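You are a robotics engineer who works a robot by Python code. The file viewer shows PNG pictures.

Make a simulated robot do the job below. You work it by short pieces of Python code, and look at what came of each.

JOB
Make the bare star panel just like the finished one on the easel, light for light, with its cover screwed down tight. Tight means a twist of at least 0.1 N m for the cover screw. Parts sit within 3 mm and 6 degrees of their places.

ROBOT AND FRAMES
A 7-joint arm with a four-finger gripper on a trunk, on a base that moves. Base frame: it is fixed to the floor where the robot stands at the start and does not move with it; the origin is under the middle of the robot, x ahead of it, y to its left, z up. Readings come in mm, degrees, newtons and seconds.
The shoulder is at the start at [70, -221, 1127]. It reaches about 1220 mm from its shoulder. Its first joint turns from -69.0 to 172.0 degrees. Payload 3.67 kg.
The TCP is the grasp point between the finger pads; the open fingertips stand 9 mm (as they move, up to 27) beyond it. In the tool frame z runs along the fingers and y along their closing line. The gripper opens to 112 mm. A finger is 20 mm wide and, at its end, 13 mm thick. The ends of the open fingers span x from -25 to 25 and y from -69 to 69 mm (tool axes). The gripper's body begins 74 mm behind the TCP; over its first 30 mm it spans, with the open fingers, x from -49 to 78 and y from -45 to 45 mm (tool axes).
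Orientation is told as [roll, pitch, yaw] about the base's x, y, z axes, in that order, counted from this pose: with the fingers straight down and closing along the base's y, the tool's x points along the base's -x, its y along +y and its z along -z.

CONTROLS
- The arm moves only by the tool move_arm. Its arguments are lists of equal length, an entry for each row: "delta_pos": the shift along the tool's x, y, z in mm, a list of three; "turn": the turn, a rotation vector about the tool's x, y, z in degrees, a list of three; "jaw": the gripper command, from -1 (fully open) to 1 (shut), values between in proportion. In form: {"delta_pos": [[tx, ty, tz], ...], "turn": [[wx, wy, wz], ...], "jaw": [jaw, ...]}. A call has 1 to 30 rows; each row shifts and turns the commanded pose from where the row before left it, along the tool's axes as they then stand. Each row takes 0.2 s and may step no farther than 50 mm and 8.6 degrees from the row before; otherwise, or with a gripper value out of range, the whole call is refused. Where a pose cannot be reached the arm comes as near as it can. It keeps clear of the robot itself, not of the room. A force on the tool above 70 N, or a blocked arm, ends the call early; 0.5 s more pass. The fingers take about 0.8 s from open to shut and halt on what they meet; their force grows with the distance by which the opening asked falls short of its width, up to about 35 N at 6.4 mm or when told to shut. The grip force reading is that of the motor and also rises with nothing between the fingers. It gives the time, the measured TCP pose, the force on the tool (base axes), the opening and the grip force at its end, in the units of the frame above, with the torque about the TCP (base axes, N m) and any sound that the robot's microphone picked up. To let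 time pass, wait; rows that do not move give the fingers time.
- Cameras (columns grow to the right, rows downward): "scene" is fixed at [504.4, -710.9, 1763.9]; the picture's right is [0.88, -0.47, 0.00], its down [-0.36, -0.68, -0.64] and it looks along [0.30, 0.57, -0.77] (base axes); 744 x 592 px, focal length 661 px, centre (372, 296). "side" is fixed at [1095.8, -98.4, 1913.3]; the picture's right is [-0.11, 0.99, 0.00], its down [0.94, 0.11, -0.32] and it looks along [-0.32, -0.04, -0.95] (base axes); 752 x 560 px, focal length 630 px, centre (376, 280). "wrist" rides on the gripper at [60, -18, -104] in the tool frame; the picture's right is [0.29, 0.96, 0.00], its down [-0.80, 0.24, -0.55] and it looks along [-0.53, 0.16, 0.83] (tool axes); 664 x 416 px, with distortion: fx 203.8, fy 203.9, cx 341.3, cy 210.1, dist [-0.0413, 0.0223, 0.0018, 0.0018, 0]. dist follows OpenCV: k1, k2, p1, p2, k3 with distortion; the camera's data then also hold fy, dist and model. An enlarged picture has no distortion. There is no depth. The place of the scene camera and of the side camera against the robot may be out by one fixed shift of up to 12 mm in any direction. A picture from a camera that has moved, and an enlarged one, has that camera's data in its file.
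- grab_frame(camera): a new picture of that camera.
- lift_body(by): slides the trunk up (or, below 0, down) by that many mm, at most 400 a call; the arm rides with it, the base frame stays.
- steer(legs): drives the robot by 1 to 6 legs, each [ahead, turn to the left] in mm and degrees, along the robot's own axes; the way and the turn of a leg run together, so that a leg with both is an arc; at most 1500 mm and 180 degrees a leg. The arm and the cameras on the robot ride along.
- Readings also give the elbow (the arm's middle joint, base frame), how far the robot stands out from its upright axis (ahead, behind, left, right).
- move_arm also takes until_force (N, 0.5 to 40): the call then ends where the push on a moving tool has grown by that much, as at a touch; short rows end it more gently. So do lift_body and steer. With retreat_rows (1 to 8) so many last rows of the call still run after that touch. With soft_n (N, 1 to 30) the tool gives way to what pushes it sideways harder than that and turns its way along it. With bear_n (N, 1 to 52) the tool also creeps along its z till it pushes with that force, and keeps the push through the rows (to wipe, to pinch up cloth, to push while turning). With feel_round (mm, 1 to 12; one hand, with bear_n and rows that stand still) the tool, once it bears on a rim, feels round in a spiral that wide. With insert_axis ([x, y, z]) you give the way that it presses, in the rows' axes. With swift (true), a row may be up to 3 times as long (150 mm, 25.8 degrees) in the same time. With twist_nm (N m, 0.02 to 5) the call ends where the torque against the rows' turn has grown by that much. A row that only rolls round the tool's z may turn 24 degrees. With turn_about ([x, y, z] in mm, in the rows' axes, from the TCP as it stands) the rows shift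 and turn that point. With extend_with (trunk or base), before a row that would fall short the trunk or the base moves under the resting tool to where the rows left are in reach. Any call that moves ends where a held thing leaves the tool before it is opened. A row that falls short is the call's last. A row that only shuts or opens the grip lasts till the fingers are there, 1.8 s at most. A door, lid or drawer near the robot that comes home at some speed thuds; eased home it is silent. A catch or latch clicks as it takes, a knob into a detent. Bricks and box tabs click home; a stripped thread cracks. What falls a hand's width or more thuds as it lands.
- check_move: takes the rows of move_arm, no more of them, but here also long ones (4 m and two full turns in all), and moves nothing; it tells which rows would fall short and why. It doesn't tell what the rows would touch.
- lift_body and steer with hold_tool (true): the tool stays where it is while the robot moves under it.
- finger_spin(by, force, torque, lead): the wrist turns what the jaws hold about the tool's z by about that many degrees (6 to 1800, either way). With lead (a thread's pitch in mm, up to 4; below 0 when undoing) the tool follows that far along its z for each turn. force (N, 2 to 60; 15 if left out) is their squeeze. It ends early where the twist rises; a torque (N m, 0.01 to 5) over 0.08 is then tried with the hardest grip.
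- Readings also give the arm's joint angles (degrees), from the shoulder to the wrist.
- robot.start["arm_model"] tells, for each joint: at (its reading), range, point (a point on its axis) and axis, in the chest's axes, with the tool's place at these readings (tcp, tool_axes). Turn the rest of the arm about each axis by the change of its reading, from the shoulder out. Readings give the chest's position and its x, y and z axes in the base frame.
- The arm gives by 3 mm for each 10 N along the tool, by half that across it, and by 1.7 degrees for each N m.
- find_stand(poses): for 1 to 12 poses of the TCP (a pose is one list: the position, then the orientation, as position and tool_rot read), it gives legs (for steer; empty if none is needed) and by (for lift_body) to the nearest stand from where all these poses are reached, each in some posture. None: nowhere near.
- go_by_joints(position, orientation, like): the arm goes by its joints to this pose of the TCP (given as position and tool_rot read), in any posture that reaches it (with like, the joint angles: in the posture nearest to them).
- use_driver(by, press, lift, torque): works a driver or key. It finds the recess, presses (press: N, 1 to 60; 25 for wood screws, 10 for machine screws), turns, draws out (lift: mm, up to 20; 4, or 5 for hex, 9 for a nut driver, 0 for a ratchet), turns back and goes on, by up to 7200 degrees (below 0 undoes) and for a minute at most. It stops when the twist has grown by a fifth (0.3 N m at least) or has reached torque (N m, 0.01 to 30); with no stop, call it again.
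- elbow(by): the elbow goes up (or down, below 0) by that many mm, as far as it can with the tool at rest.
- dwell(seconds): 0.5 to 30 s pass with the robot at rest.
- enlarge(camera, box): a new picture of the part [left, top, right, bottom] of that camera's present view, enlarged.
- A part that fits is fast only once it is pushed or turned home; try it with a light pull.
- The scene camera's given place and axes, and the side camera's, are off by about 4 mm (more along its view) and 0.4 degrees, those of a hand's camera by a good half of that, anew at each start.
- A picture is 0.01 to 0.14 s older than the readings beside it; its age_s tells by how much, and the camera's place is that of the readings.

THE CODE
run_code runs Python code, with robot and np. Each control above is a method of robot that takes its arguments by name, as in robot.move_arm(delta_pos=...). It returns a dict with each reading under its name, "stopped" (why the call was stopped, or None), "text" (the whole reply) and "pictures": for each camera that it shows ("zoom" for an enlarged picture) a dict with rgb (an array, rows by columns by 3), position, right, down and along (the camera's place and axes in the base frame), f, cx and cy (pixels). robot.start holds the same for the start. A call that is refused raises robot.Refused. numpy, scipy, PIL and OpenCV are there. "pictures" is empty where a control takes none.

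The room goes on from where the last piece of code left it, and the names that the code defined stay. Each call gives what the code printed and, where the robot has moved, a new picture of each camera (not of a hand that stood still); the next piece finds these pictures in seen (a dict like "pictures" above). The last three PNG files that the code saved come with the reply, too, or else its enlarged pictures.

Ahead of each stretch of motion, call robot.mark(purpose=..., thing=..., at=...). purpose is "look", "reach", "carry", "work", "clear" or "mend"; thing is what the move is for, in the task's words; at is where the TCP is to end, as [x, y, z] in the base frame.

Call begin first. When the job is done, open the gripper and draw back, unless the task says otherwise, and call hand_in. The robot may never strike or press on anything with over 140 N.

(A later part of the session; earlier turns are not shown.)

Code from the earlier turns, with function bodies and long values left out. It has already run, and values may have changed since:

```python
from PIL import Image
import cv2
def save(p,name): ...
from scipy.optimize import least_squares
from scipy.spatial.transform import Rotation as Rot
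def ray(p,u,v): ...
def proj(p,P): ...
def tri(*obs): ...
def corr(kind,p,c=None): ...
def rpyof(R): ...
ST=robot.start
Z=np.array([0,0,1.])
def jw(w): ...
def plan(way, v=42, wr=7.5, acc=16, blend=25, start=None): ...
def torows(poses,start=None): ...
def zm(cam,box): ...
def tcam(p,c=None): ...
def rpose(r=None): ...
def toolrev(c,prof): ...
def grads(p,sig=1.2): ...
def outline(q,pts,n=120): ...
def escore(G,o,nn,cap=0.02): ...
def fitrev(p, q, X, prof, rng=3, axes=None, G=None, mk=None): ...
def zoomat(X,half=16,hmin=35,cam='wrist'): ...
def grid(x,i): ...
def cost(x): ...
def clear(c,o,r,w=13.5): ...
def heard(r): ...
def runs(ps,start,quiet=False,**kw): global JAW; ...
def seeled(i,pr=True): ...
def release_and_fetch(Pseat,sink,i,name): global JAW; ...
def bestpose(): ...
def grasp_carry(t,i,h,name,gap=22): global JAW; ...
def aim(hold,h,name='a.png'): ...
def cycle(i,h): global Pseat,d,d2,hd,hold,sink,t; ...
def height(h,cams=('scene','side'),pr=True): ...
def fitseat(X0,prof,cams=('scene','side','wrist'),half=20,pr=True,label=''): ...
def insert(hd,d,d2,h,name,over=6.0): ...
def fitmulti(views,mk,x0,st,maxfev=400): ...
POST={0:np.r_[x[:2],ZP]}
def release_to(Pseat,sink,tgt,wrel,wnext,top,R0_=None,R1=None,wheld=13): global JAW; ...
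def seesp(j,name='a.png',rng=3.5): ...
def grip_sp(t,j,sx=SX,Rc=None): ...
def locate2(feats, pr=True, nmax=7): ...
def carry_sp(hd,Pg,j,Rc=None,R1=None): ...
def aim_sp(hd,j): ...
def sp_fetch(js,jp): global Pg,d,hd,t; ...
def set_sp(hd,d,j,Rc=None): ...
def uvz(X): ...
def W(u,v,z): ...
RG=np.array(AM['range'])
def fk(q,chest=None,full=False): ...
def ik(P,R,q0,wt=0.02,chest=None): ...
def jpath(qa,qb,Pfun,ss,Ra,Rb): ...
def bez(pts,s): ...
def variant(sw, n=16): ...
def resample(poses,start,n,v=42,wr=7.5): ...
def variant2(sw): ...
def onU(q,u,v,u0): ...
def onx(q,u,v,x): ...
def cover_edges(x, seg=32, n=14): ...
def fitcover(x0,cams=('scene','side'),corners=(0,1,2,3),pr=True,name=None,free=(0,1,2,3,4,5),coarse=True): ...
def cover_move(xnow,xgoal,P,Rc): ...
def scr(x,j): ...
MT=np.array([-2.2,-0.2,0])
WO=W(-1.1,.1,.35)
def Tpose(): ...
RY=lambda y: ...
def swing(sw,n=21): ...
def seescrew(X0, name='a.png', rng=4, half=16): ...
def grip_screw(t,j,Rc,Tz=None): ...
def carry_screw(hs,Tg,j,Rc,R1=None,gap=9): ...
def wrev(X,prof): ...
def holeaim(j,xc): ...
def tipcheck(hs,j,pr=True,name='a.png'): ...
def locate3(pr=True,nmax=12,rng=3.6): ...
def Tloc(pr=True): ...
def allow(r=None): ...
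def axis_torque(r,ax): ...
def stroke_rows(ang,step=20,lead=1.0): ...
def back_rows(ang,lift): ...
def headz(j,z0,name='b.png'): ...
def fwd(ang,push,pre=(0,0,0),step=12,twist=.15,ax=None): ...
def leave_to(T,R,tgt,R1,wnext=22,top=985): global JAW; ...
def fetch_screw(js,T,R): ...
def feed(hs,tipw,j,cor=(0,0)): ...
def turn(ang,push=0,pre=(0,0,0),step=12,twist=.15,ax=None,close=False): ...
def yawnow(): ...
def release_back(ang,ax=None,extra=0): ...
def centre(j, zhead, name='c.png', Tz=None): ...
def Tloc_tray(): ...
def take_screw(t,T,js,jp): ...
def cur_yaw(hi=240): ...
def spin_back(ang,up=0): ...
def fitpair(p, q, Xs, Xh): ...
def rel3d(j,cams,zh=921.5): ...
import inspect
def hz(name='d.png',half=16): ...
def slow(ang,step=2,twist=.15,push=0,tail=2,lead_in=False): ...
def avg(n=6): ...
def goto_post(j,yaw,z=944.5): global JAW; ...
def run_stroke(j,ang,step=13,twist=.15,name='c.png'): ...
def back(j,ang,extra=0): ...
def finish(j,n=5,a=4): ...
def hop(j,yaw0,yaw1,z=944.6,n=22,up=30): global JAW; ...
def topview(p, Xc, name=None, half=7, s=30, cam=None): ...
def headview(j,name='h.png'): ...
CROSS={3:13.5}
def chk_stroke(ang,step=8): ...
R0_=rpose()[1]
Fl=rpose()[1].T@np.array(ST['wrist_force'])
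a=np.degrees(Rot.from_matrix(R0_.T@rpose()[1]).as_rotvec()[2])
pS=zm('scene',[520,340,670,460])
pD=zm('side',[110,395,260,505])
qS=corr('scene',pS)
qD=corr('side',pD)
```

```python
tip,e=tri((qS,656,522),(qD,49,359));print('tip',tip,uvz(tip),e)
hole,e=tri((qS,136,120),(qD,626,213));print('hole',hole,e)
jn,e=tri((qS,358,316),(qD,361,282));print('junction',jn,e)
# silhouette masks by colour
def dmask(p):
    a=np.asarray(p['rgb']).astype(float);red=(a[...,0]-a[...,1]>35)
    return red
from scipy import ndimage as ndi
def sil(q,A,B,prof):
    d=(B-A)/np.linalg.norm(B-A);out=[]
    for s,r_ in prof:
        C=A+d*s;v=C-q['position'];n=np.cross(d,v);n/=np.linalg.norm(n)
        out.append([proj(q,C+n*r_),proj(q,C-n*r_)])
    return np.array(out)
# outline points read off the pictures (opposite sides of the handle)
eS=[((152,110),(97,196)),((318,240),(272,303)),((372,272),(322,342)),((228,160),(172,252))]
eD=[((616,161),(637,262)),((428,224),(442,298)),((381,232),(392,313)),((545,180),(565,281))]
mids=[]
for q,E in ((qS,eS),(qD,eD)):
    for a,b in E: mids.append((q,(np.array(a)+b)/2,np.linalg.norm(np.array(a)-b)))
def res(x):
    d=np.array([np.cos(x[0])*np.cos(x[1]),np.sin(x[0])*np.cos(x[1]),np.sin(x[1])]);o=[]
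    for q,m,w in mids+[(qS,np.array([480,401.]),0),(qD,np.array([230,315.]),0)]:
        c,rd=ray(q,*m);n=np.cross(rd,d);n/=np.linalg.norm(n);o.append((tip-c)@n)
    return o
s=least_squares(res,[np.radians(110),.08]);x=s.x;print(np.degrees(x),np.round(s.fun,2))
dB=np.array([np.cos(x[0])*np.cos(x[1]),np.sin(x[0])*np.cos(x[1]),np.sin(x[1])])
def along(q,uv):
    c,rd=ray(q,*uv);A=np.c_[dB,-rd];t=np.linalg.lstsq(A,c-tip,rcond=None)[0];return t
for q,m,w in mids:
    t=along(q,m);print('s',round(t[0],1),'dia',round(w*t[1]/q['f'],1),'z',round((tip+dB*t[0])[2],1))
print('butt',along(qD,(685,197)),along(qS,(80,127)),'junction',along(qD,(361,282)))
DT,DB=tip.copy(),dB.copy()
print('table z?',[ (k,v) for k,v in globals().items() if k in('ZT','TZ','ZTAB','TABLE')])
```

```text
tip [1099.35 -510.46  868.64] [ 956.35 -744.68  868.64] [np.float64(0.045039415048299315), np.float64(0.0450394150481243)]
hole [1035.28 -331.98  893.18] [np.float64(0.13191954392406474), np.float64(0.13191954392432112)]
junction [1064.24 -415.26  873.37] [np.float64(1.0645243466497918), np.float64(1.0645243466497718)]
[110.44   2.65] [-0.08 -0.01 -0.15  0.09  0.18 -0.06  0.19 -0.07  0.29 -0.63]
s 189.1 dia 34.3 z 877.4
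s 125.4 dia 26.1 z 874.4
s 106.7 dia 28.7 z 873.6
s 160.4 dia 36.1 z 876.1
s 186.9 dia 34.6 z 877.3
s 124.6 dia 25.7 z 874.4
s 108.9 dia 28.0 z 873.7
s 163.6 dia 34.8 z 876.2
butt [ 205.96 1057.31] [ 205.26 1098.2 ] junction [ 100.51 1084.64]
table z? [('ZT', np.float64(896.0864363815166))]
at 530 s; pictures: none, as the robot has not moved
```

```python
CROSS[1]=81.5
print(RG, ST['joint angles'])
al=np.radians(71);dT=np.array([-np.sin(al),0,np.cos(al)])   # handle -> tip, in the tool
def Rfrom(d,y):
    # tool rotation with dT along d and the tool's y along y
    y=y-d*(d@y);y/=np.linalg.norm(y)
    A=np.c_[dT,[0,1,0],np.cross(dT,[0,1,0])];B=np.c_[d,y,np.cross(d,y)]
    return B@A.T
def Rwork(psi):
    h=np.array([np.cos(np.radians(psi)),np.sin(np.radians(psi)),0]);R=Rfrom(-Z,np.cross(h,Z))
    assert R[:,2]@h>0;return R
yp=np.cross(Z,-DB);Rp=Rfrom(-DB,yp);print(np.round(Rp,2),rpyof(Rp))
G=DT+DB*168;gT=np.array([0,0,14.0]);Tp=G-Rp@gT;print('TCP',Tp,uvz(Tp),'corner z',(Tp+Rp@np.array([25,0,24.3]))[2])
tipT=gT+dT*168;print('tip in tool',tipT)
q=np.array(ST['joint angles'])
qp,e=ik(Tp,Rp,np.array([124,0,0,60,0,-55,60.]));print('pick',np.round(qp),e)
for j in (3,1,2,0):
    qq=qp.copy()
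    for psi in (90,70,50,30,10,-10,-30,-50):
        R=Rwork(psi);P=np.r_[POST[j][:2],919]-R@tipT
        qq,e=ik(P,R,qq);pts=fk(qq,full=True)[2]
        print(j,psi,np.round(qq),round(e,1),'elbow',np.round(pts[3]),'wrist',np.round(pts[5]))
```

```text
[[ -66.  170.]
 [ -23.  147.]
 [-147.  147.]
 [   2.  144.]
 [-164.  164.]
 [-115.  115.]
 [-172.  172.]] [138.5, -9.5, -14.2, 99.5, 24.6, -43.7, 139.8]
[[-0.34  0.94  0.1 ]
 [ 0.9   0.35 -0.26]
 [-0.28  0.   -0.96]] [  0.   -16.35 -69.56]
TCP [1039.38 -349.51  889.84] [ 934.12 -574.36  889.84] corner z 859.4840080707553
tip in tool [-158.85    0.     68.7 ]
pick [110.   0. -11.  46.  -6. -58.  69.] 0.004280515836947173
3 90 [119.  29.  24.  59.  36. -79.  69.] 0.0 elbow [ 492. -457. 1325.] wrist [ 946. -447. 1164.]
3 70 [128.  33.  22.  77.  43. -54.  68.] 0.0 elbow [ 441. -497. 1372.] wrist [ 870. -433. 1164.]
3 50 [132.  39.  26.  91.  53. -26.  61.] 0.0 elbow [ 398. -539. 1381.] wrist [ 803. -395. 1164.]
3 30 [120.  52.  53. 101.  37.  11.  71.] 0.0 elbow [ 378. -614. 1280.] wrist [ 753. -335. 1164.]
3 10 [116.  50.  60. 106.  27.  39.  88.] 0.0 elbow [ 400. -601. 1268.] wrist [ 727. -263. 1164.]
3 -10 [115.  43.  61. 106.  28.  63.  98.] 0.0 elbow [ 441. -554. 1284.] wrist [ 727. -185. 1164.]
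3 -30 [114.  35.  62. 101.  35.  84. 106.] 0.0 elbow [ 485. -491. 1293.] wrist [ 753. -113. 1164.]
3 -50 [111.  27.  63.  91.  43. 100. 111.] 0.0 elbow [ 523. -425. 1288.] wrist [ 803.  -53. 1164.]
1 90 [137.  40.  15.  89.  31. -69.  62.] 0.0 elbow [ 371. -552. 1398.] wrist [ 786. -483. 1164.]
1 70 [145.  45.  12. 102.  40. -46.  61.] 0.0 elbow [ 315. -585. 1413.] wrist [ 710. -470. 1164.]
1 50 [148.  54.  17. 113.  49. -18.  57.] 0.0 elbow [ 264. -637. 1377.] wrist [ 643. -431. 1164.]
1 30 [135.  67.  41. 123.  31.  17.  75.] 0.0 elbow [ 249. -690. 1271.] wrist [ 593. -372. 1164.]
1 10 [131.  63.  47. 128.  23.  45.  92.] 0.0 elbow [ 285. -672. 1281.] wrist [ 567. -300. 1164.]
1 -10 [128.  53.  50. 129.  27.  71. 105.] 0.0 elbow [ 347. -622. 1317.] wrist [ 567. -222. 1164.]
1 -30 [125.  43.  52. 125.  37.  91. 115.] 0.0 elbow [ 408. -556. 1343.] wrist [ 593. -150. 1164.]
1 -50 [122.  35.  55. 117.  49. 108. 124.] 0.0 elbow [ 458. -495. 1346.] wrist [ 643.  -90. 1164.]
2 90 [123.  22.  34.  78.  39. -56.  68.] 0.0 elbow [ 499. -399. 1368.] wrist [ 891. -209. 1164.]
2 70 [126.  28.  38.  92.  49. -29.  64.] 0.0 elbow [ 467. -448. 1381.] wrist [ 815. -195. 1164.]
2 50 [137.  16.  22. 103. 111. -28.  23.] 0.0 elbow [ 437. -348. 1478.] wrist [ 748. -157. 1164.]
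2 30 [145.  -5.  11. 109. 151. -37.  15.] 0.0 elbow [ 398. -173. 1532.] wrist [ 698.  -98. 1164.]
2 10 [149. -23.   2. 109. 164. -33.  32.] 33.2 elbow [ 346.  -17. 1522.] wrist [ 685.  -53. 1182.]
2 -10 [152. -23.   2. 105. 164. -15.  42.] 104.3 elbow [ 331.  -17. 1533.] wrist [ 703.  -35. 1228.]
2 -30 [144. -23.  19.  97.  83.  50. 137.] 0.0 elbow [ 375.   -8. 1495.] wrist [ 698.  125. 1164.]
2 -50 [137. -23.  21.  84. 100.  70. 129.] 0.0 elbow [ 416.   -6. 1455.] wrist [ 748.  184. 1164.]
0 90 [133.  36.  33. 106.  36. -44.  63.] 0.0 elbow [ 408. -509. 1404.] wrist [ 732. -246. 1164.]
0 70 [132.  45.  41. 117.  45. -16.  59.] 0.0 elbow [ 378. -569. 1366.] wrist [ 655. -232. 1164.]
0 50 [117.  53.  63. 126.  30.  18.  75.] 0.0 elbow [ 382. -616. 1269.] wrist [ 588. -194. 1164.]
0 30 [114.  49.  68. 132.  23.  48.  90.] 0.0 elbow [ 415. -588. 1265.] wrist [ 539. -134. 1164.]
0 10 [113.  39.  70. 133.  26.  74. 101.] 0.0 elbow [ 464. -525. 1287.] wrist [ 512.  -62. 1164.]
0 -10 [113.  29.  71. 128.  34.  97. 111.] 0.0 elbow [ 509. -446. 1301.] wrist [ 512.   16. 1164.]
0 -30 [110.  21.  74. 120.  44. 115. 120.] 0.0 elbow [ 541. -375. 1294.] wrist [ 539.   88. 1164.]
0 -50 [122.   9.  61. 110.  68. 115. 138.] 0.0 elbow [ 520. -273. 1388.] wrist [ 588.  147. 1164.]
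at 530 s; pictures: none, as the robot has not moved
```

```python
ims=[]
for cam in ('scene','side'):
    p=zoomat(DT+DB*8,12,hmin=12,cam=cam);a=np.asarray(p['rgb']).astype(float)
    a=255*np.clip(a/170,0,1)**.55;ims.append(cv2.resize(a.astype(np.uint8),(640,500)))
Image.fromarray(np.hstack(ims)).save('t.png')
pe=zm('scene',[500,150,640,310]);save(pe,'es.png')
pf=zm('side',[270,440,430,560]);save(pf,'ed.png')
```

```text
at 530 s; pictures: t.png, es.png, ed.png
```

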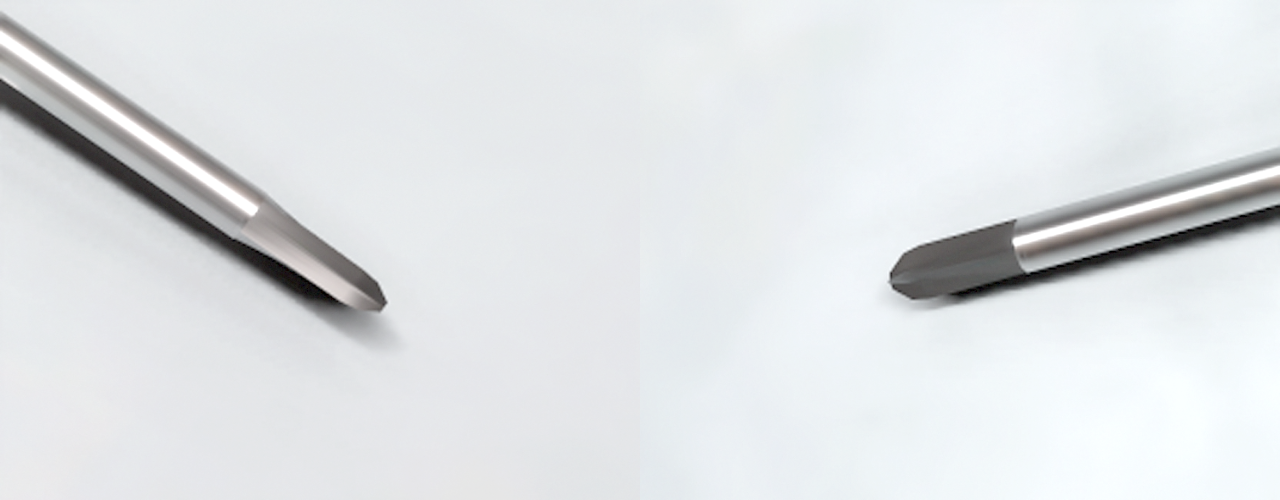

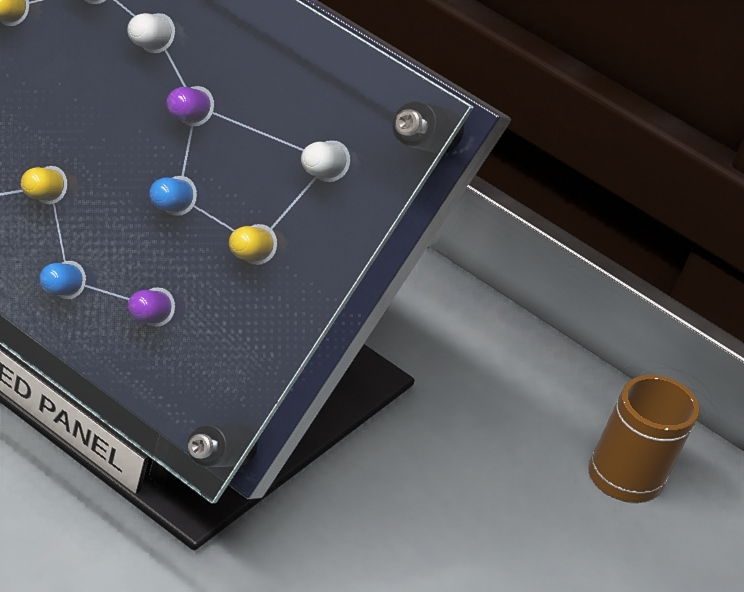

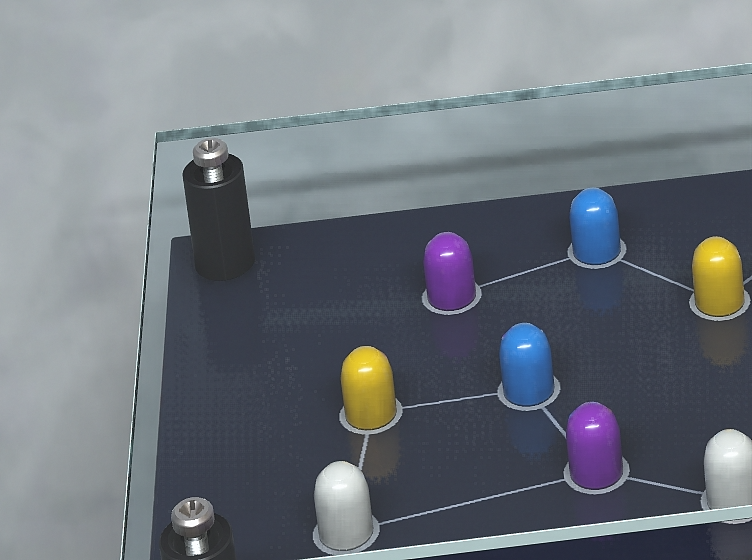

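```python
qe=corr('scene',pe);qf=corr('side',pf)
for a,b in (((217,502),(156,134)),((203,447),(210,150)),((408,122),(193,512))):
    X,e=tri((qe,*a),(qf,*b));print(np.round(uvz(X),1),np.round(e,2))
CROSS[0]=32;CROSS[2]=50
gT=np.array([0,0,15.3]);Tp=G-Rp@gT;tipT=gT+dT*168
T,R=Tloc()
Tpre=Tp-Rp[:,2]*42
robot.mark(purpose='reach',thing='screwdriver',at=Tp.tolist())
JAW=jw(20)
Rc0=RY(rpyof(R)[2])
def slerp(A,B,t): return A@Rot.from_rotvec(Rot.from_matrix(A.T@B).as_rotvec()*t).as_matrix()
ps=plan([(T+Z*24,Rc0,None),(np.r_[T[:2]*.8+Tpre[:2]*.2,985],slerp(Rc0,Rp,.2),None),(Tp-Rp[:,2]*95,Rp,jw(58)),(Tpre,Rp,None)],start=(T,R),v=42,wr=8.4,acc=14,blend=22)
ps=[(T,R,jw(20))]+ps
print([(np.round(uvz(p[0])).tolist(),np.round(rpyof(p[1])).tolist()) for p in ps])
st=(T+Z*1.5,R)
print(robot.check_move(**torows(ps,st))['text'])
cam_pts=[uvz(p[0]+p[1]@np.array([75,-18,-104])) for p in ps];print(np.round(cam_pts[-6:]))
```

```text
[ 997.1 -449.7  942.1] [1.1 1.1]
[1004.4 -431.6  958. ] [0.98 0.98]
[1097.8 -431.1 1092.4] [0.67 0.67]
nu [-0.33 -1.64 -2.46] rrll [0.44 0.49 0.68 0.68]
T by marks [ 691.94 -432.21  941.57] by readings [ 692.23 -432.82  940.81] rpy [  -0.35    0.07 -162.68]
[([692.0, -432.0, 942.0], [-0.0, 0.0, -163.0]), ([692.0, -432.0, 951.0], [-0.0, 0.0, -163.0]), ([698.0, -435.0, 966.0], [0.0, -0.0, -161.0]), ([716.0, -445.0, 975.0], [1.0, -1.0, -154.0]), ([737.0, -456.0, 983.0], [2.0, -3.0, -145.0]), ([758.0, -467.0, 985.0], [3.0, -4.0, -137.0]), ([779.0, -476.0, 984.0], [3.0, -6.0, -129.0]), ([800.0, -486.0, 984.0], [4.0, -7.0, -121.0]), ([821.0, -496.0, 984.0], [4.0, -9.0, -113.0]), ([842.0, -506.0, 984.0], [3.0, -10.0, -105.0]), ([863.0, -516.0, 983.0], [3.0, -12.0, -97.0]), ([884.0, -526.0, 983.0], [2.0, -14.0, -88.0]), ([905.0, -535.0, 983.0], [1.0, -15.0, -80.0]), ([925.0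, -545.0, 980.0], [0.0, -16.0, -71.0]), ([932.0, -555.0, 958.0], [0.0, -16.0, -70.0]), ([932.0, -560.0, 938.0], [0.0, -16.0, -70.0]), ([933.0, -562.0, 931.0], [0.0, -16.0, -70.0])]
every row is in reach
[[ 881. -426. 1066.]
 [ 890. -435. 1063.]
 [ 897. -447. 1059.]
 [ 901. -456. 1037.]
 [ 901. -462. 1017.]
 [ 902. -464. 1010.]]
at 530 s; pictures: scene, wrist, side, 3427_zoom.png, 3429_zoom.png, 3431_zoom.png
```

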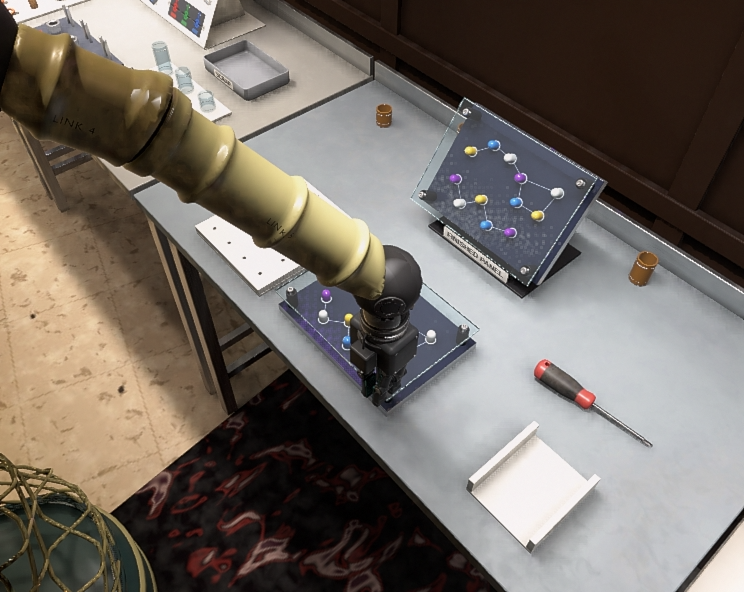

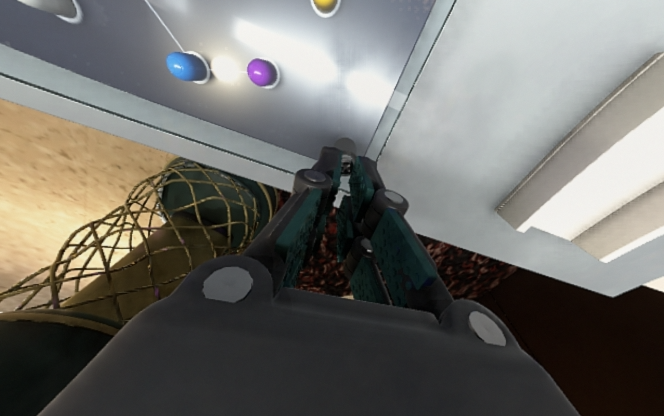

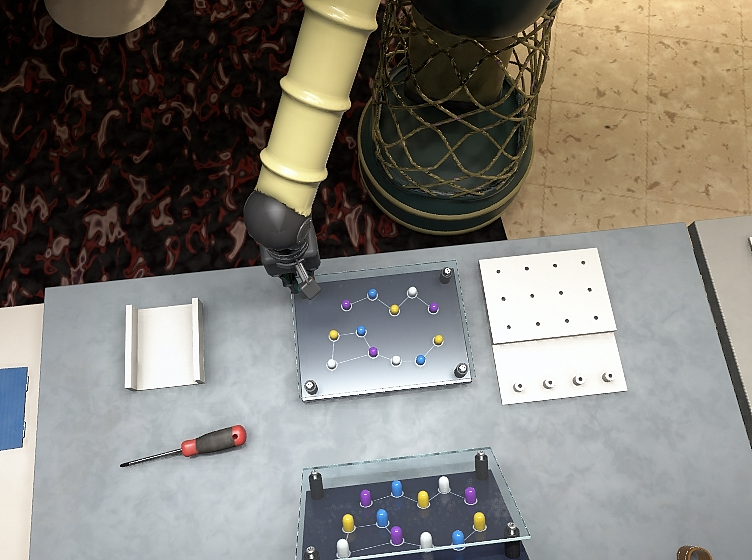

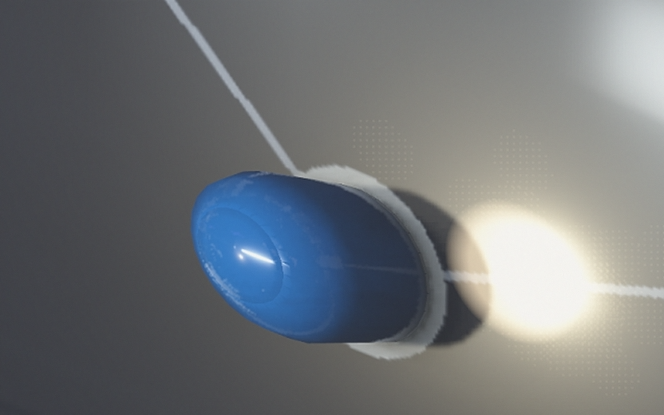

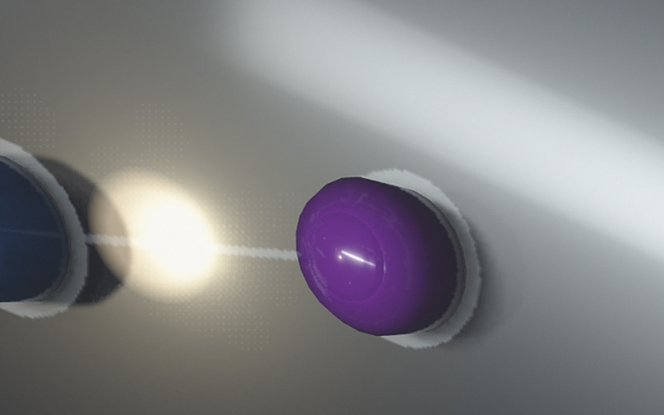

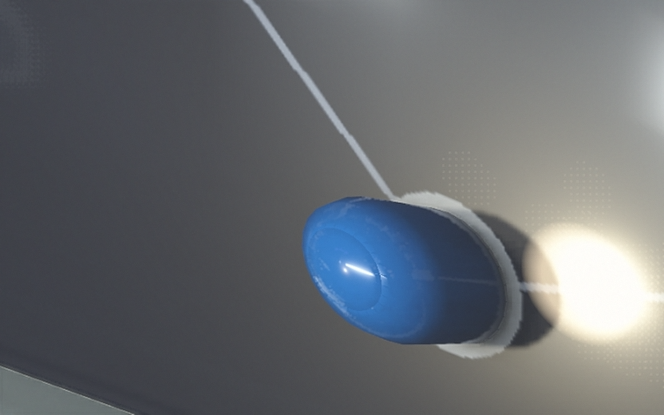

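```python
r=runs(ps,st)
print(r['joint angles'])
T,R=Tpose();print('T',T,'wanted',Tpre,np.degrees(Rot.from_matrix(Rp.T@R).as_rotvec()))
p=zoomat(G,45);qt=tcam(p)
prof=[(100,3),(100.5,10),(104,13.5),(108,14.2),(122,13),(140,15.8),(155,17.6),(165,17.7),(188,17.2),(198,15),(204,9),(206,0)]
def drv_pts(tip,d,prof):
    a=np.cross(d,[0,1,0]) if abs(d[1])<.9 else np.cross(d,[1,0,0]);a/=np.linalg.norm(a);b=np.cross(d,a);th=np.linspace(0,2*np.pi,48)
    return np.concatenate([tip+d*s+r_*(np.cos(th)[:,None]*a+np.sin(th)[:,None]*b) for s,r_ in prof])
def draw(p,q,pts,name,col=(0,255,0)):
    a=np.ascontiguousarray(np.asarray(p['rgb']).astype(np.uint8)).copy()
    for u,v in proj(q,pts):
        if abs(u)<3000 and abs(v)<3000: cv2.circle(a,(int(round(u)),int(round(v))),0,col,-1)
    Image.fromarray(a).save(name)
tt=R.T@(DT-T)+MT;dd=R.T@DB
draw(p,qt,drv_pts(tt,dd,prof),'t.png')
p2=zoomat(DT+DB*6,14,hmin=16);draw(p2,tcam(p2),np.array([tt,tt+dd*5]),'t2.png')
```

```text
t 534.6 P [1033.9 -338.7  935.3] rot [  0.  -16.5 -69.5] F [-0.3  1.  -0.3] T [-0.05  0.04 -0.01] w 57.1 g 0.0 stop None
[113.9, 1.2, -6.3, 47.6, -11.2, -60.2, 71.2]
T [1035.04 -338.35  933.53] wanted [1035.13 -338.08  931.39] [-0.02  0.08 -0.11]
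at 535 s; pictures: scene, wrist, side, t.png, t2.png
```

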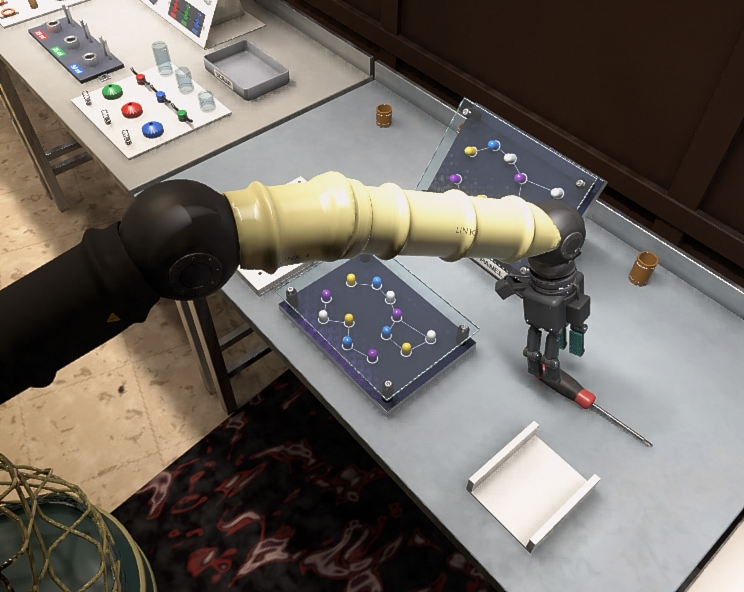

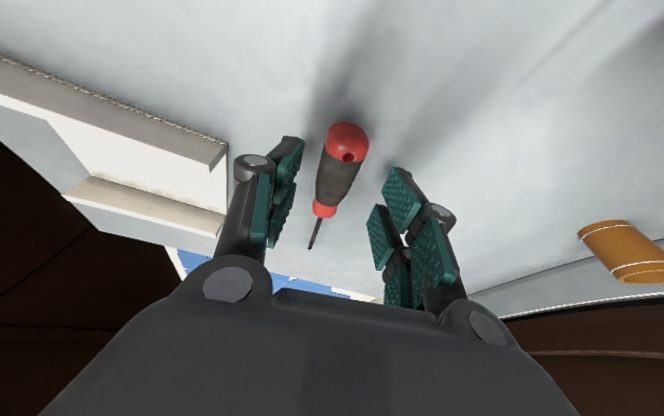

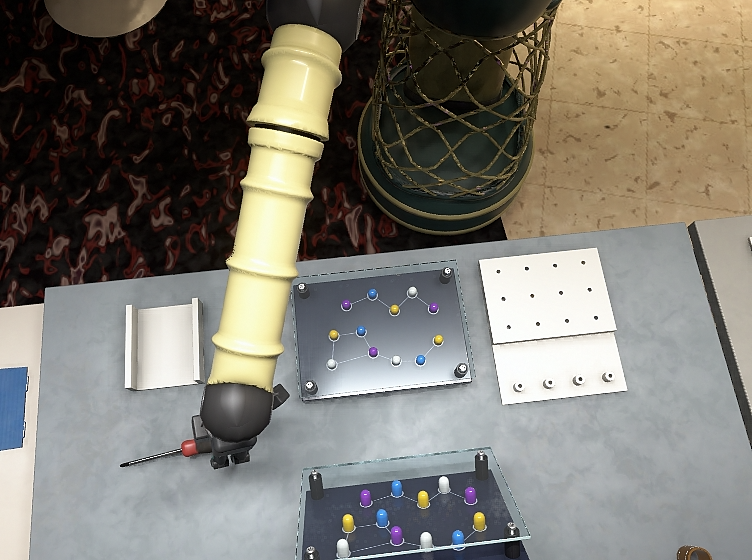

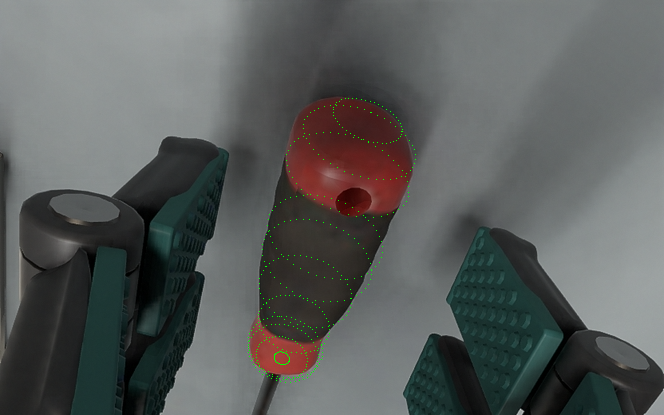

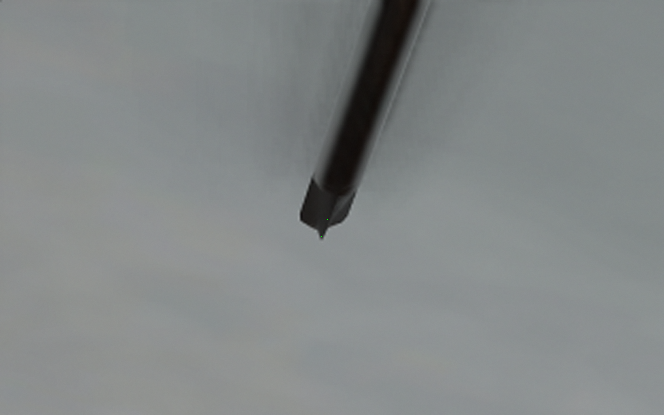

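```python
robot.mark(purpose='reach',thing='screwdriver',at=Tp.tolist())
ps=plan([(Tp,Rp,jw(48))],start=(T,R),v=20,acc=8)
ps+= [(Tp,Rp,jw(38)),(Tp,Rp,1),(Tp,Rp,1)]
r=runs(ps,(T,R))
T,R=Tpose();print('T',T,'wanted',Tp)
p=zoomat(G,45);tt=R.T@(DT-T)+MT;dd=R.T@DB
draw(p,tcam(p),drv_pts(tt,dd,prof),'t.png')
p2=zoomat(DT+DB*6,14,hmin=16);draw(p2,tcam(p2),np.array([tt,tt+dd*5]),'t2.png')
save(zoomat(G,50,cam='scene'),'t3.png')
```

```text
t 537.2 P [1039.6 -348.7  893.1] rot [  0.1 -16.6 -69.5] F [-0.8  1.   3.7] T [0.02 0.05 0.03] w 33.1 g 33.9 stop None
T [1039.96 -348.18  892.2 ] wanted [1039.26 -349.16  891.09]
at 537 s; pictures: scene, wrist, side, t.png, t2.png, t3.png
```

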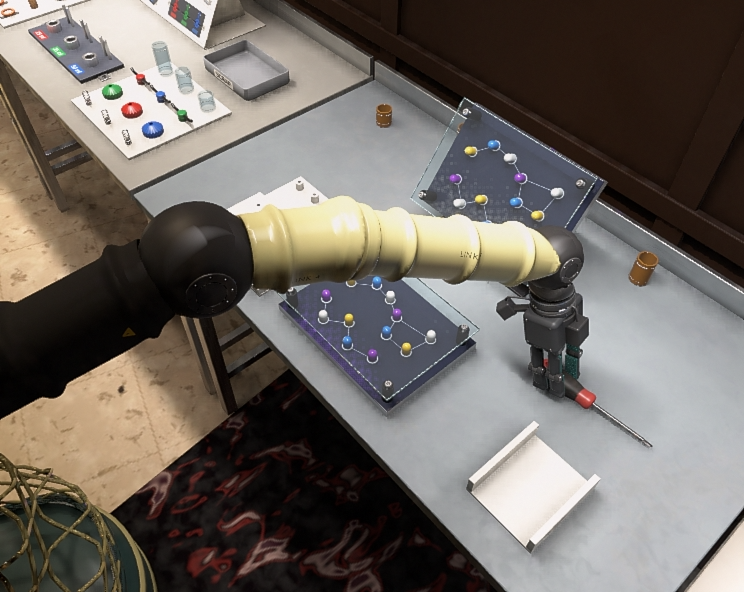

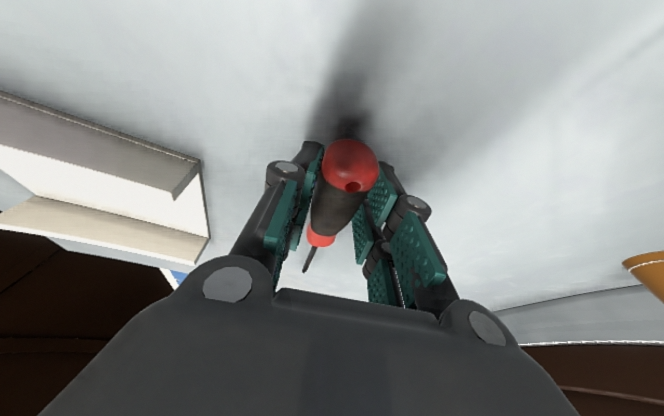

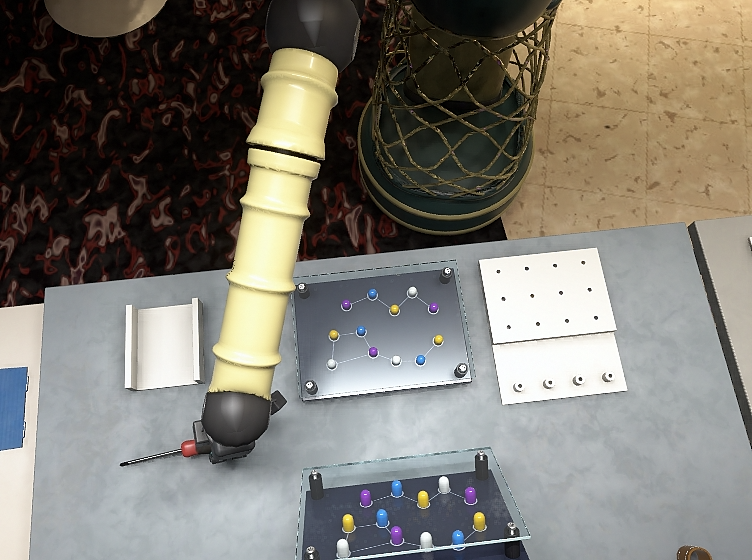

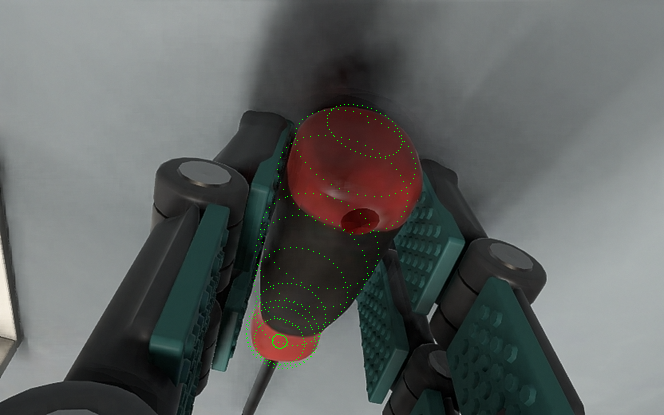

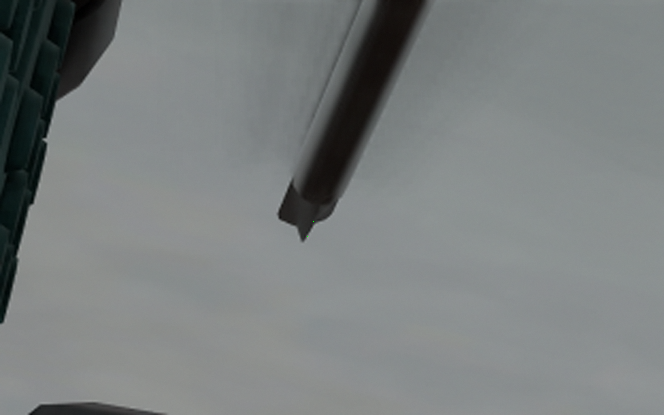

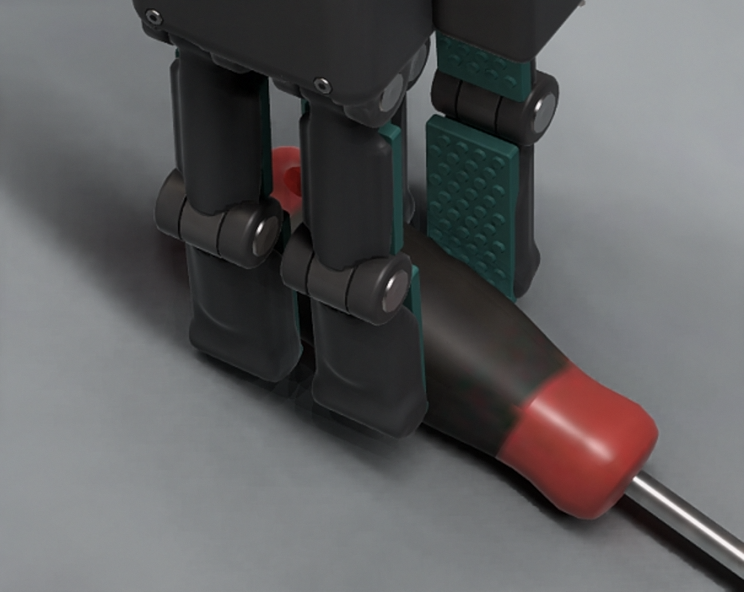

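```python
Tgrab,Rgrab=T.copy(),R.copy()
tipT=R.T@(DT-T);dT=R.T@(-DB);print(tipT,dT)
def holeroll(p,uv,tipT,dT):
    qt=tcam(p);c,rd=ray(qt,*uv);C=tipT+MT-dT*189
    yv=np.array([0,1.,0]);yv-=dT*(dT@yv);yv/=np.linalg.norm(yv);nv=np.cross(yv,dT);nv*=-np.sign(nv[2])   # nv: towards the palm
    def f(x):
        X=C+16*(np.cos(x[0])*nv+np.sin(x[0])*yv)+dT*x[1];return proj(qt,X)-np.array(uv)
    s=least_squares(f,[0,0]);return np.degrees(s.x[0]),s.x[1]
print('roll',holeroll(p,(360,220),tipT,dT))
def Rwork(psi):
    h=np.array([np.cos(np.radians(psi)),np.sin(np.radians(psi)),0]);y=np.cross(h,Z)
    yv=np.array([0,1.,0]);yv-=dT*(dT@yv);yv/=np.linalg.norm(yv)
    return np.c_[-Z,y,np.cross(-Z,y)]@np.c_[dT,yv,np.cross(dT,yv)].T
def tip_path(X0,R0,X1,R1,ztop,v=40,wr=7.5):
    # the bit's path: up, across, down; the hand turns on the way
    L=np.linalg.norm((X1-X0)[:2]);ang=np.degrees(np.linalg.norm(Rot.from_matrix(R0.T@R1).as_rotvec()))
    n=int(np.ceil(max(L/v,ang/wr)*1.3))+5
    def trap(s,a=.22):
        s=np.clip(s,0,1);vv=1/(1-a)
        return vv*s*s/(2*a) if s<a else (1-vv*(1-s)**2/(2*a) if s>1-a else vv*(s-a/2))
    nu=max(3,int(np.ceil((ztop-X0[2])/18))+1);nd=max(2.5,(ztop-X1[2])/14+1);ps=[]
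    for i in range(1,n+1):
        s=trap((i-2)/(n-3));X=X0+(X1-X0)*s
        X[2]=X0[2]+(ztop-X0[2])*trap(i/nu,.35)-(ztop-X1[2])*(1-trap((n-i)/nd,.35))
        Ri=slerp(R0,R1,s);ps.append((X-Ri@tipT,Ri,1))
    return ps
ZH={0:921.,1:921.,2:921.,3:921.}
X1=np.r_[POST[3][:2],933]
ps=tip_path(T+R@tipT,R,X1,Rwork(92),950)
for P_,R_,j_ in ps: print(np.round(uvz(P_)),np.round(uvz(P_+R_@tipT)),'cam',np.round(uvz(P_+R_@np.array([80,-18,-104]))),'wrist',np.round(uvz(P_+R_@np.array([0,0,-240]))))
rows=torows(ps,(T,R));print(np.linalg.norm(rows['turn'],axis=1).max(),np.linalg.norm(rows['delta_pos'],axis=1).max())
print(robot.check_move(**rows)['text'])
```

```text
[-158.94   -1.58   71.78] [-0.94 -0.    0.33]
roll (np.float64(15.174025427223187), np.float64(-2.011110080148084))
[ 935. -573.  897.] [ 956. -745.  874.] cam [ 903. -470.  974.] wrist [ 926. -506. 1127.]
[ 935. -573.  912.] [ 956. -745.  889.] cam [ 903. -470.  989.] wrist [ 926. -506. 1142.]
[ 935. -571.  935.] [ 956. -742.  909.] cam [ 903. -469. 1014.] wrist [ 925. -506. 1166.]
[ 933. -563.  963.] [ 953. -733.  930.] cam [ 902. -464. 1045.] wrist [ 924. -508. 1196.]
[ 931. -552.  990.] [ 949. -719.  945.] cam [ 901. -458. 1078.] wrist [ 922. -513. 1226.]
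[ 929. -537. 1010.] [ 944. -700.  950.] cam [ 900. -452. 1108.] wrist [ 919. -520. 1250.]
[ 925. -522. 1028.] [ 938. -677.  950.] cam [ 897. -447. 1134.] wrist [ 915. -531. 1267.]
[ 922. -508. 1044.] [ 932. -655.  950.] cam [ 895. -446. 1158.] wrist [ 910. -544. 1281.]
[ 918. -497. 1059.] [ 926. -633.  950.] cam [ 891. -446. 1179.] wrist [ 905. -558. 1291.]
[ 914. -487. 1074.] [ 920. -610.  950.] cam [ 888. -449. 1198.] wrist [ 899. -573. 1297.]
[ 909. -479. 1086.] [ 914. -588.  950.] cam [ 883. -454. 1214.] wrist [ 892. -588. 1299.]
[ 905. -472. 1097.] [ 908. -565.  950.] cam [ 879. -461. 1227.] wrist [ 884. -603. 1297.]
[ 900. -466. 1106.] [ 902. -543.  950.] cam [ 873. -469. 1236.] wrist [ 876. -618. 1291.]
[ 894. -461. 1114.] [ 896. -521.  950.] cam [ 867. -477. 1243.] wrist [ 867. -632. 1281.]
[ 889. -457. 1119.] [ 890. -498.  950.] cam [ 861. -487. 1245.] wrist [ 858. -644. 1267.]
[ 883. -453. 1123.] [ 884. -476.  950.] cam [ 854. -496. 1245.] wrist [ 848. -655. 1249.]
[ 877. -450. 1124.] [ 878. -456.  950.] cam [ 847. -504. 1242.] wrist [ 838. -662. 1230.]
[ 873. -448. 1124.] [ 874. -442.  950.] cam [ 842. -509. 1238.] wrist [ 832. -666. 1215.]
[ 870. -447. 1122.] [ 872. -434.  949.] cam [ 839. -513. 1233.] wrist [ 827. -668. 1204.]
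[ 869. -446. 1113.] [ 871. -431.  939.] cam [ 838. -514. 1222.] wrist [ 826. -669. 1191.]
[ 869. -446. 1107.] [ 871. -431.  933.] cam [ 838. -514. 1216.] wrist [ 826. -669. 1186.]
6.330428681714558 28.998953641140822
every row is in reach
at 537 s; pictures: scene, wrist, side
```

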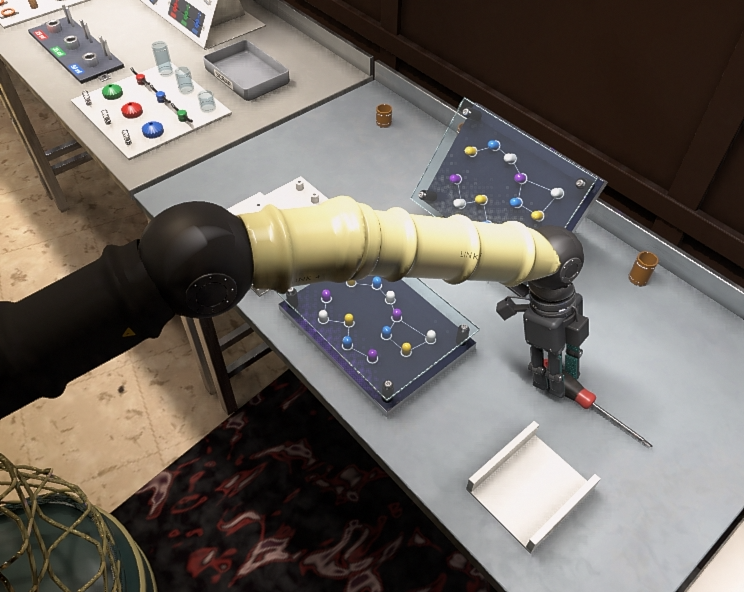

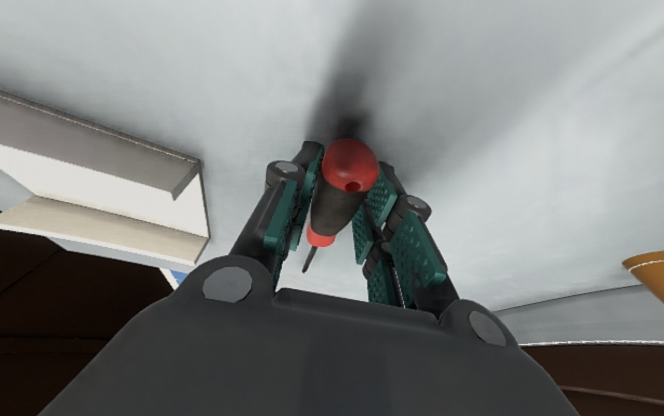

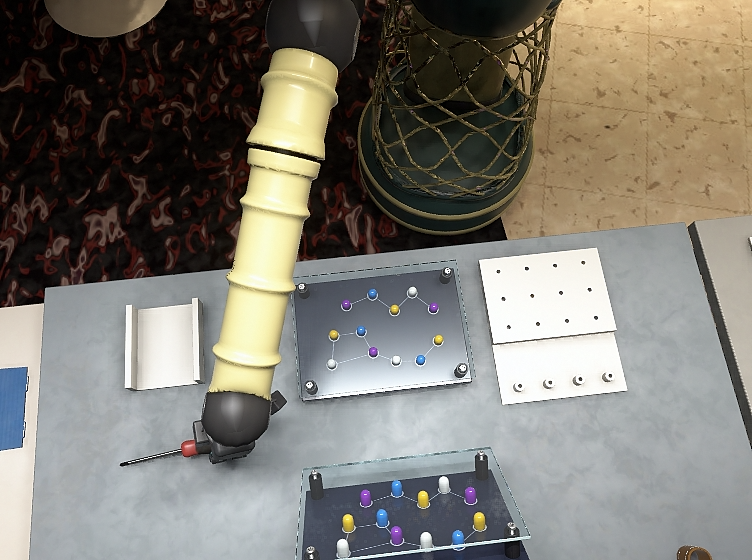

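```python
robot.mark(purpose='carry',thing='screwdriver',at=ps[-1][0].tolist())
r=runs(ps,(T,R))
print(r['joint angles'],heard(r))
T,R=Tpose();Xt=T+R@tipT;print('tip by readings',uvz(Xt),R@dT)
def bitviews(j,zc=926,half=13):
    X=np.r_[POST[j][:2],zc];out={}
    for cam in ('wrist','scene','side'):
        p=zoomat(X,half,hmin=10,cam=cam);out[cam]=p
    return out
bv=bitviews(3)
for c in bv: save(bv[c],'b_%s.png'%c)
```

```text
t 541.9 P [ 946.9 -240.9 1106.8] rot [  0.5  70.9 -87.8] F [-0.1 -0.5 -0.5] T [-0.05  0.    0.02] w 33.1 g 33.5 stop None
[118.3, 29.2, 27.2, 57.3, 32.3, -81.1, 71.4] []
tip by readings [ 871.29 -431.78  932.28] [ 0.  0. -1.]
at 542 s; pictures: scene, wrist, side, b_wrist.png, b_scene.png, b_side.png
```

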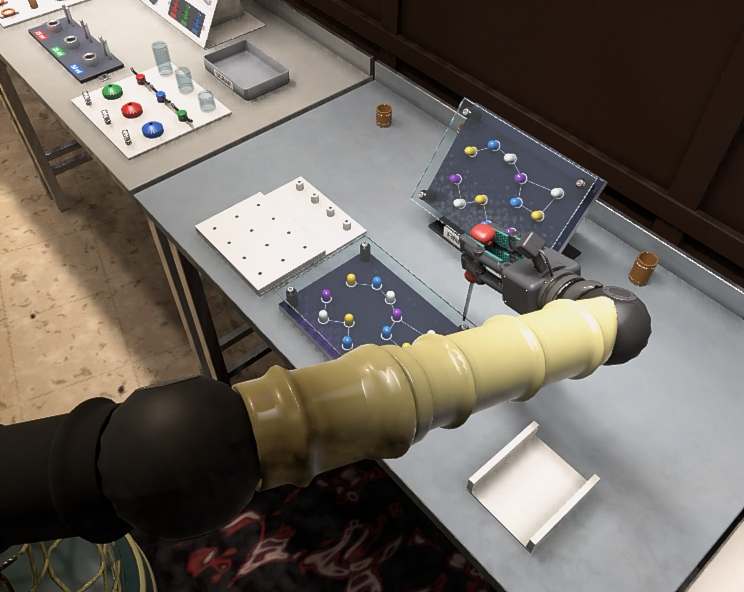

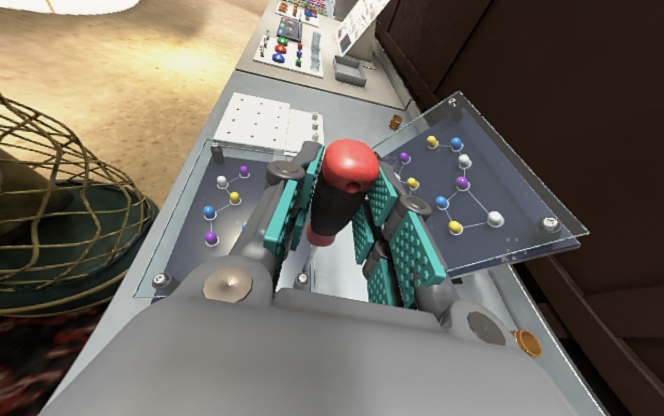

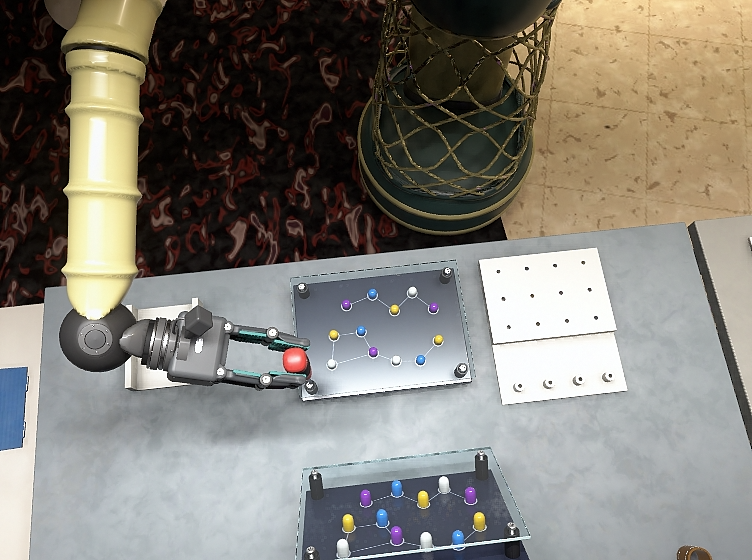

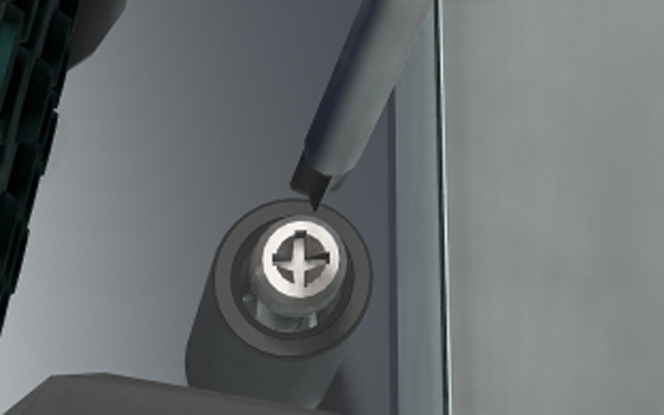

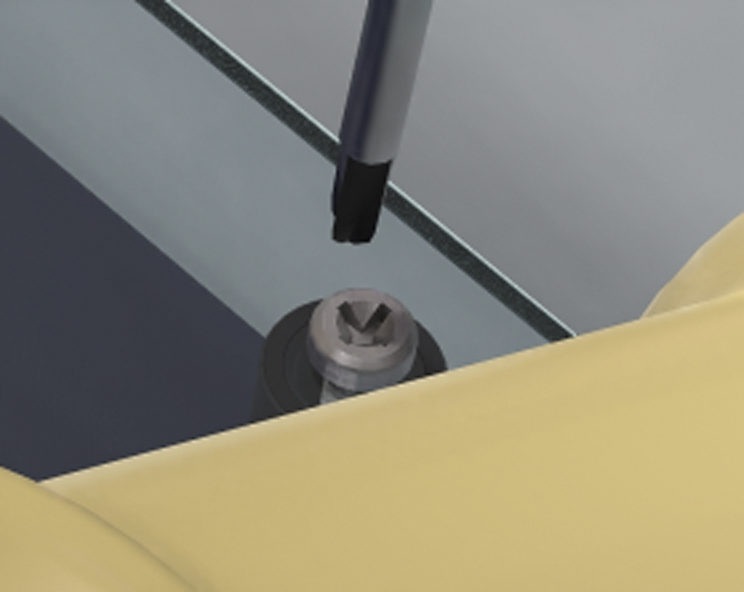

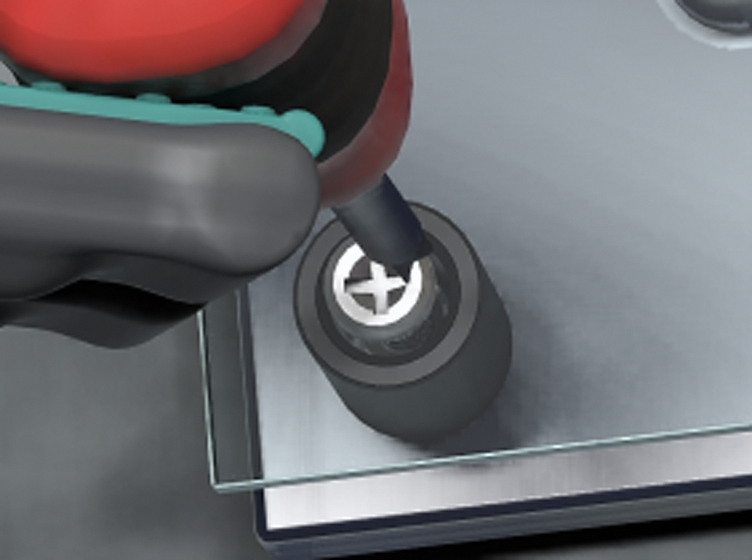

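```python
def relcams(bv,j,heads):
    Xh=np.r_[POST[j][:2],921.];qs={}
    for c,uv in heads.items():
        q=corr(c,bv[c]);d=np.array(uv)-proj(q,Xh);q['cx']+=d[0];q['cy']+=d[1];qs[c]=q;print(c,'shift px',np.round(d,1))
    return qs,Xh
qs,Xh=relcams(bv,3,dict(wrist=(301,258),scene=(363,323),side=(377,285)))
ring_=dict(wrist=(329,155),scene=(365.5,153),side=(403,245))
for cs in (('wrist','scene','side'),('wrist','scene'),('scene','side'),('wrist','side')):
    X,e=tri(*[(qs[c],*ring_[c]) for c in cs]);print(cs,np.round(X-Xh,2),np.round(e,2))
X,e=tri(*[(qs[c],*ring_[c]) for c in ring_])
# length of the black tip, from the pictures on the table
print('black',along(qD,(96,349))[0],along(qS,(607,492))[0])
ims=[]
for c in qs:
    pts=drv_pts(X-Z*15.3,Z,[(0,.6),(3.5,3),(15.3,3),(40,3)])
    draw(bv[c],qs[c],pts,'x.png');ims.append(cv2.resize(np.array(Image.open('x.png')),None,fx=1,fy=1)[:410,130:560])
Image.fromarray(np.hstack(ims)).save('t.png')
```

```text
wrist shift px [-23.4  34.7]
scene shift px [2.  0.6]
side shift px [-1.8  1.1]
('wrist', 'scene', 'side') [-0.59  4.18 22.65] [0.56 0.51 0.48]
('wrist', 'scene') [-1.07  2.97 24.65] [0.07 0.07]
('scene', 'side') [-0.41  4.41 22.86] [0.38 0.38]
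('wrist', 'side') [-0.91  4.41 20.91] [0.09 0.09]
black 14.97523851838872 15.70866363318268
at 542 s; pictures: x.png, t.png
```

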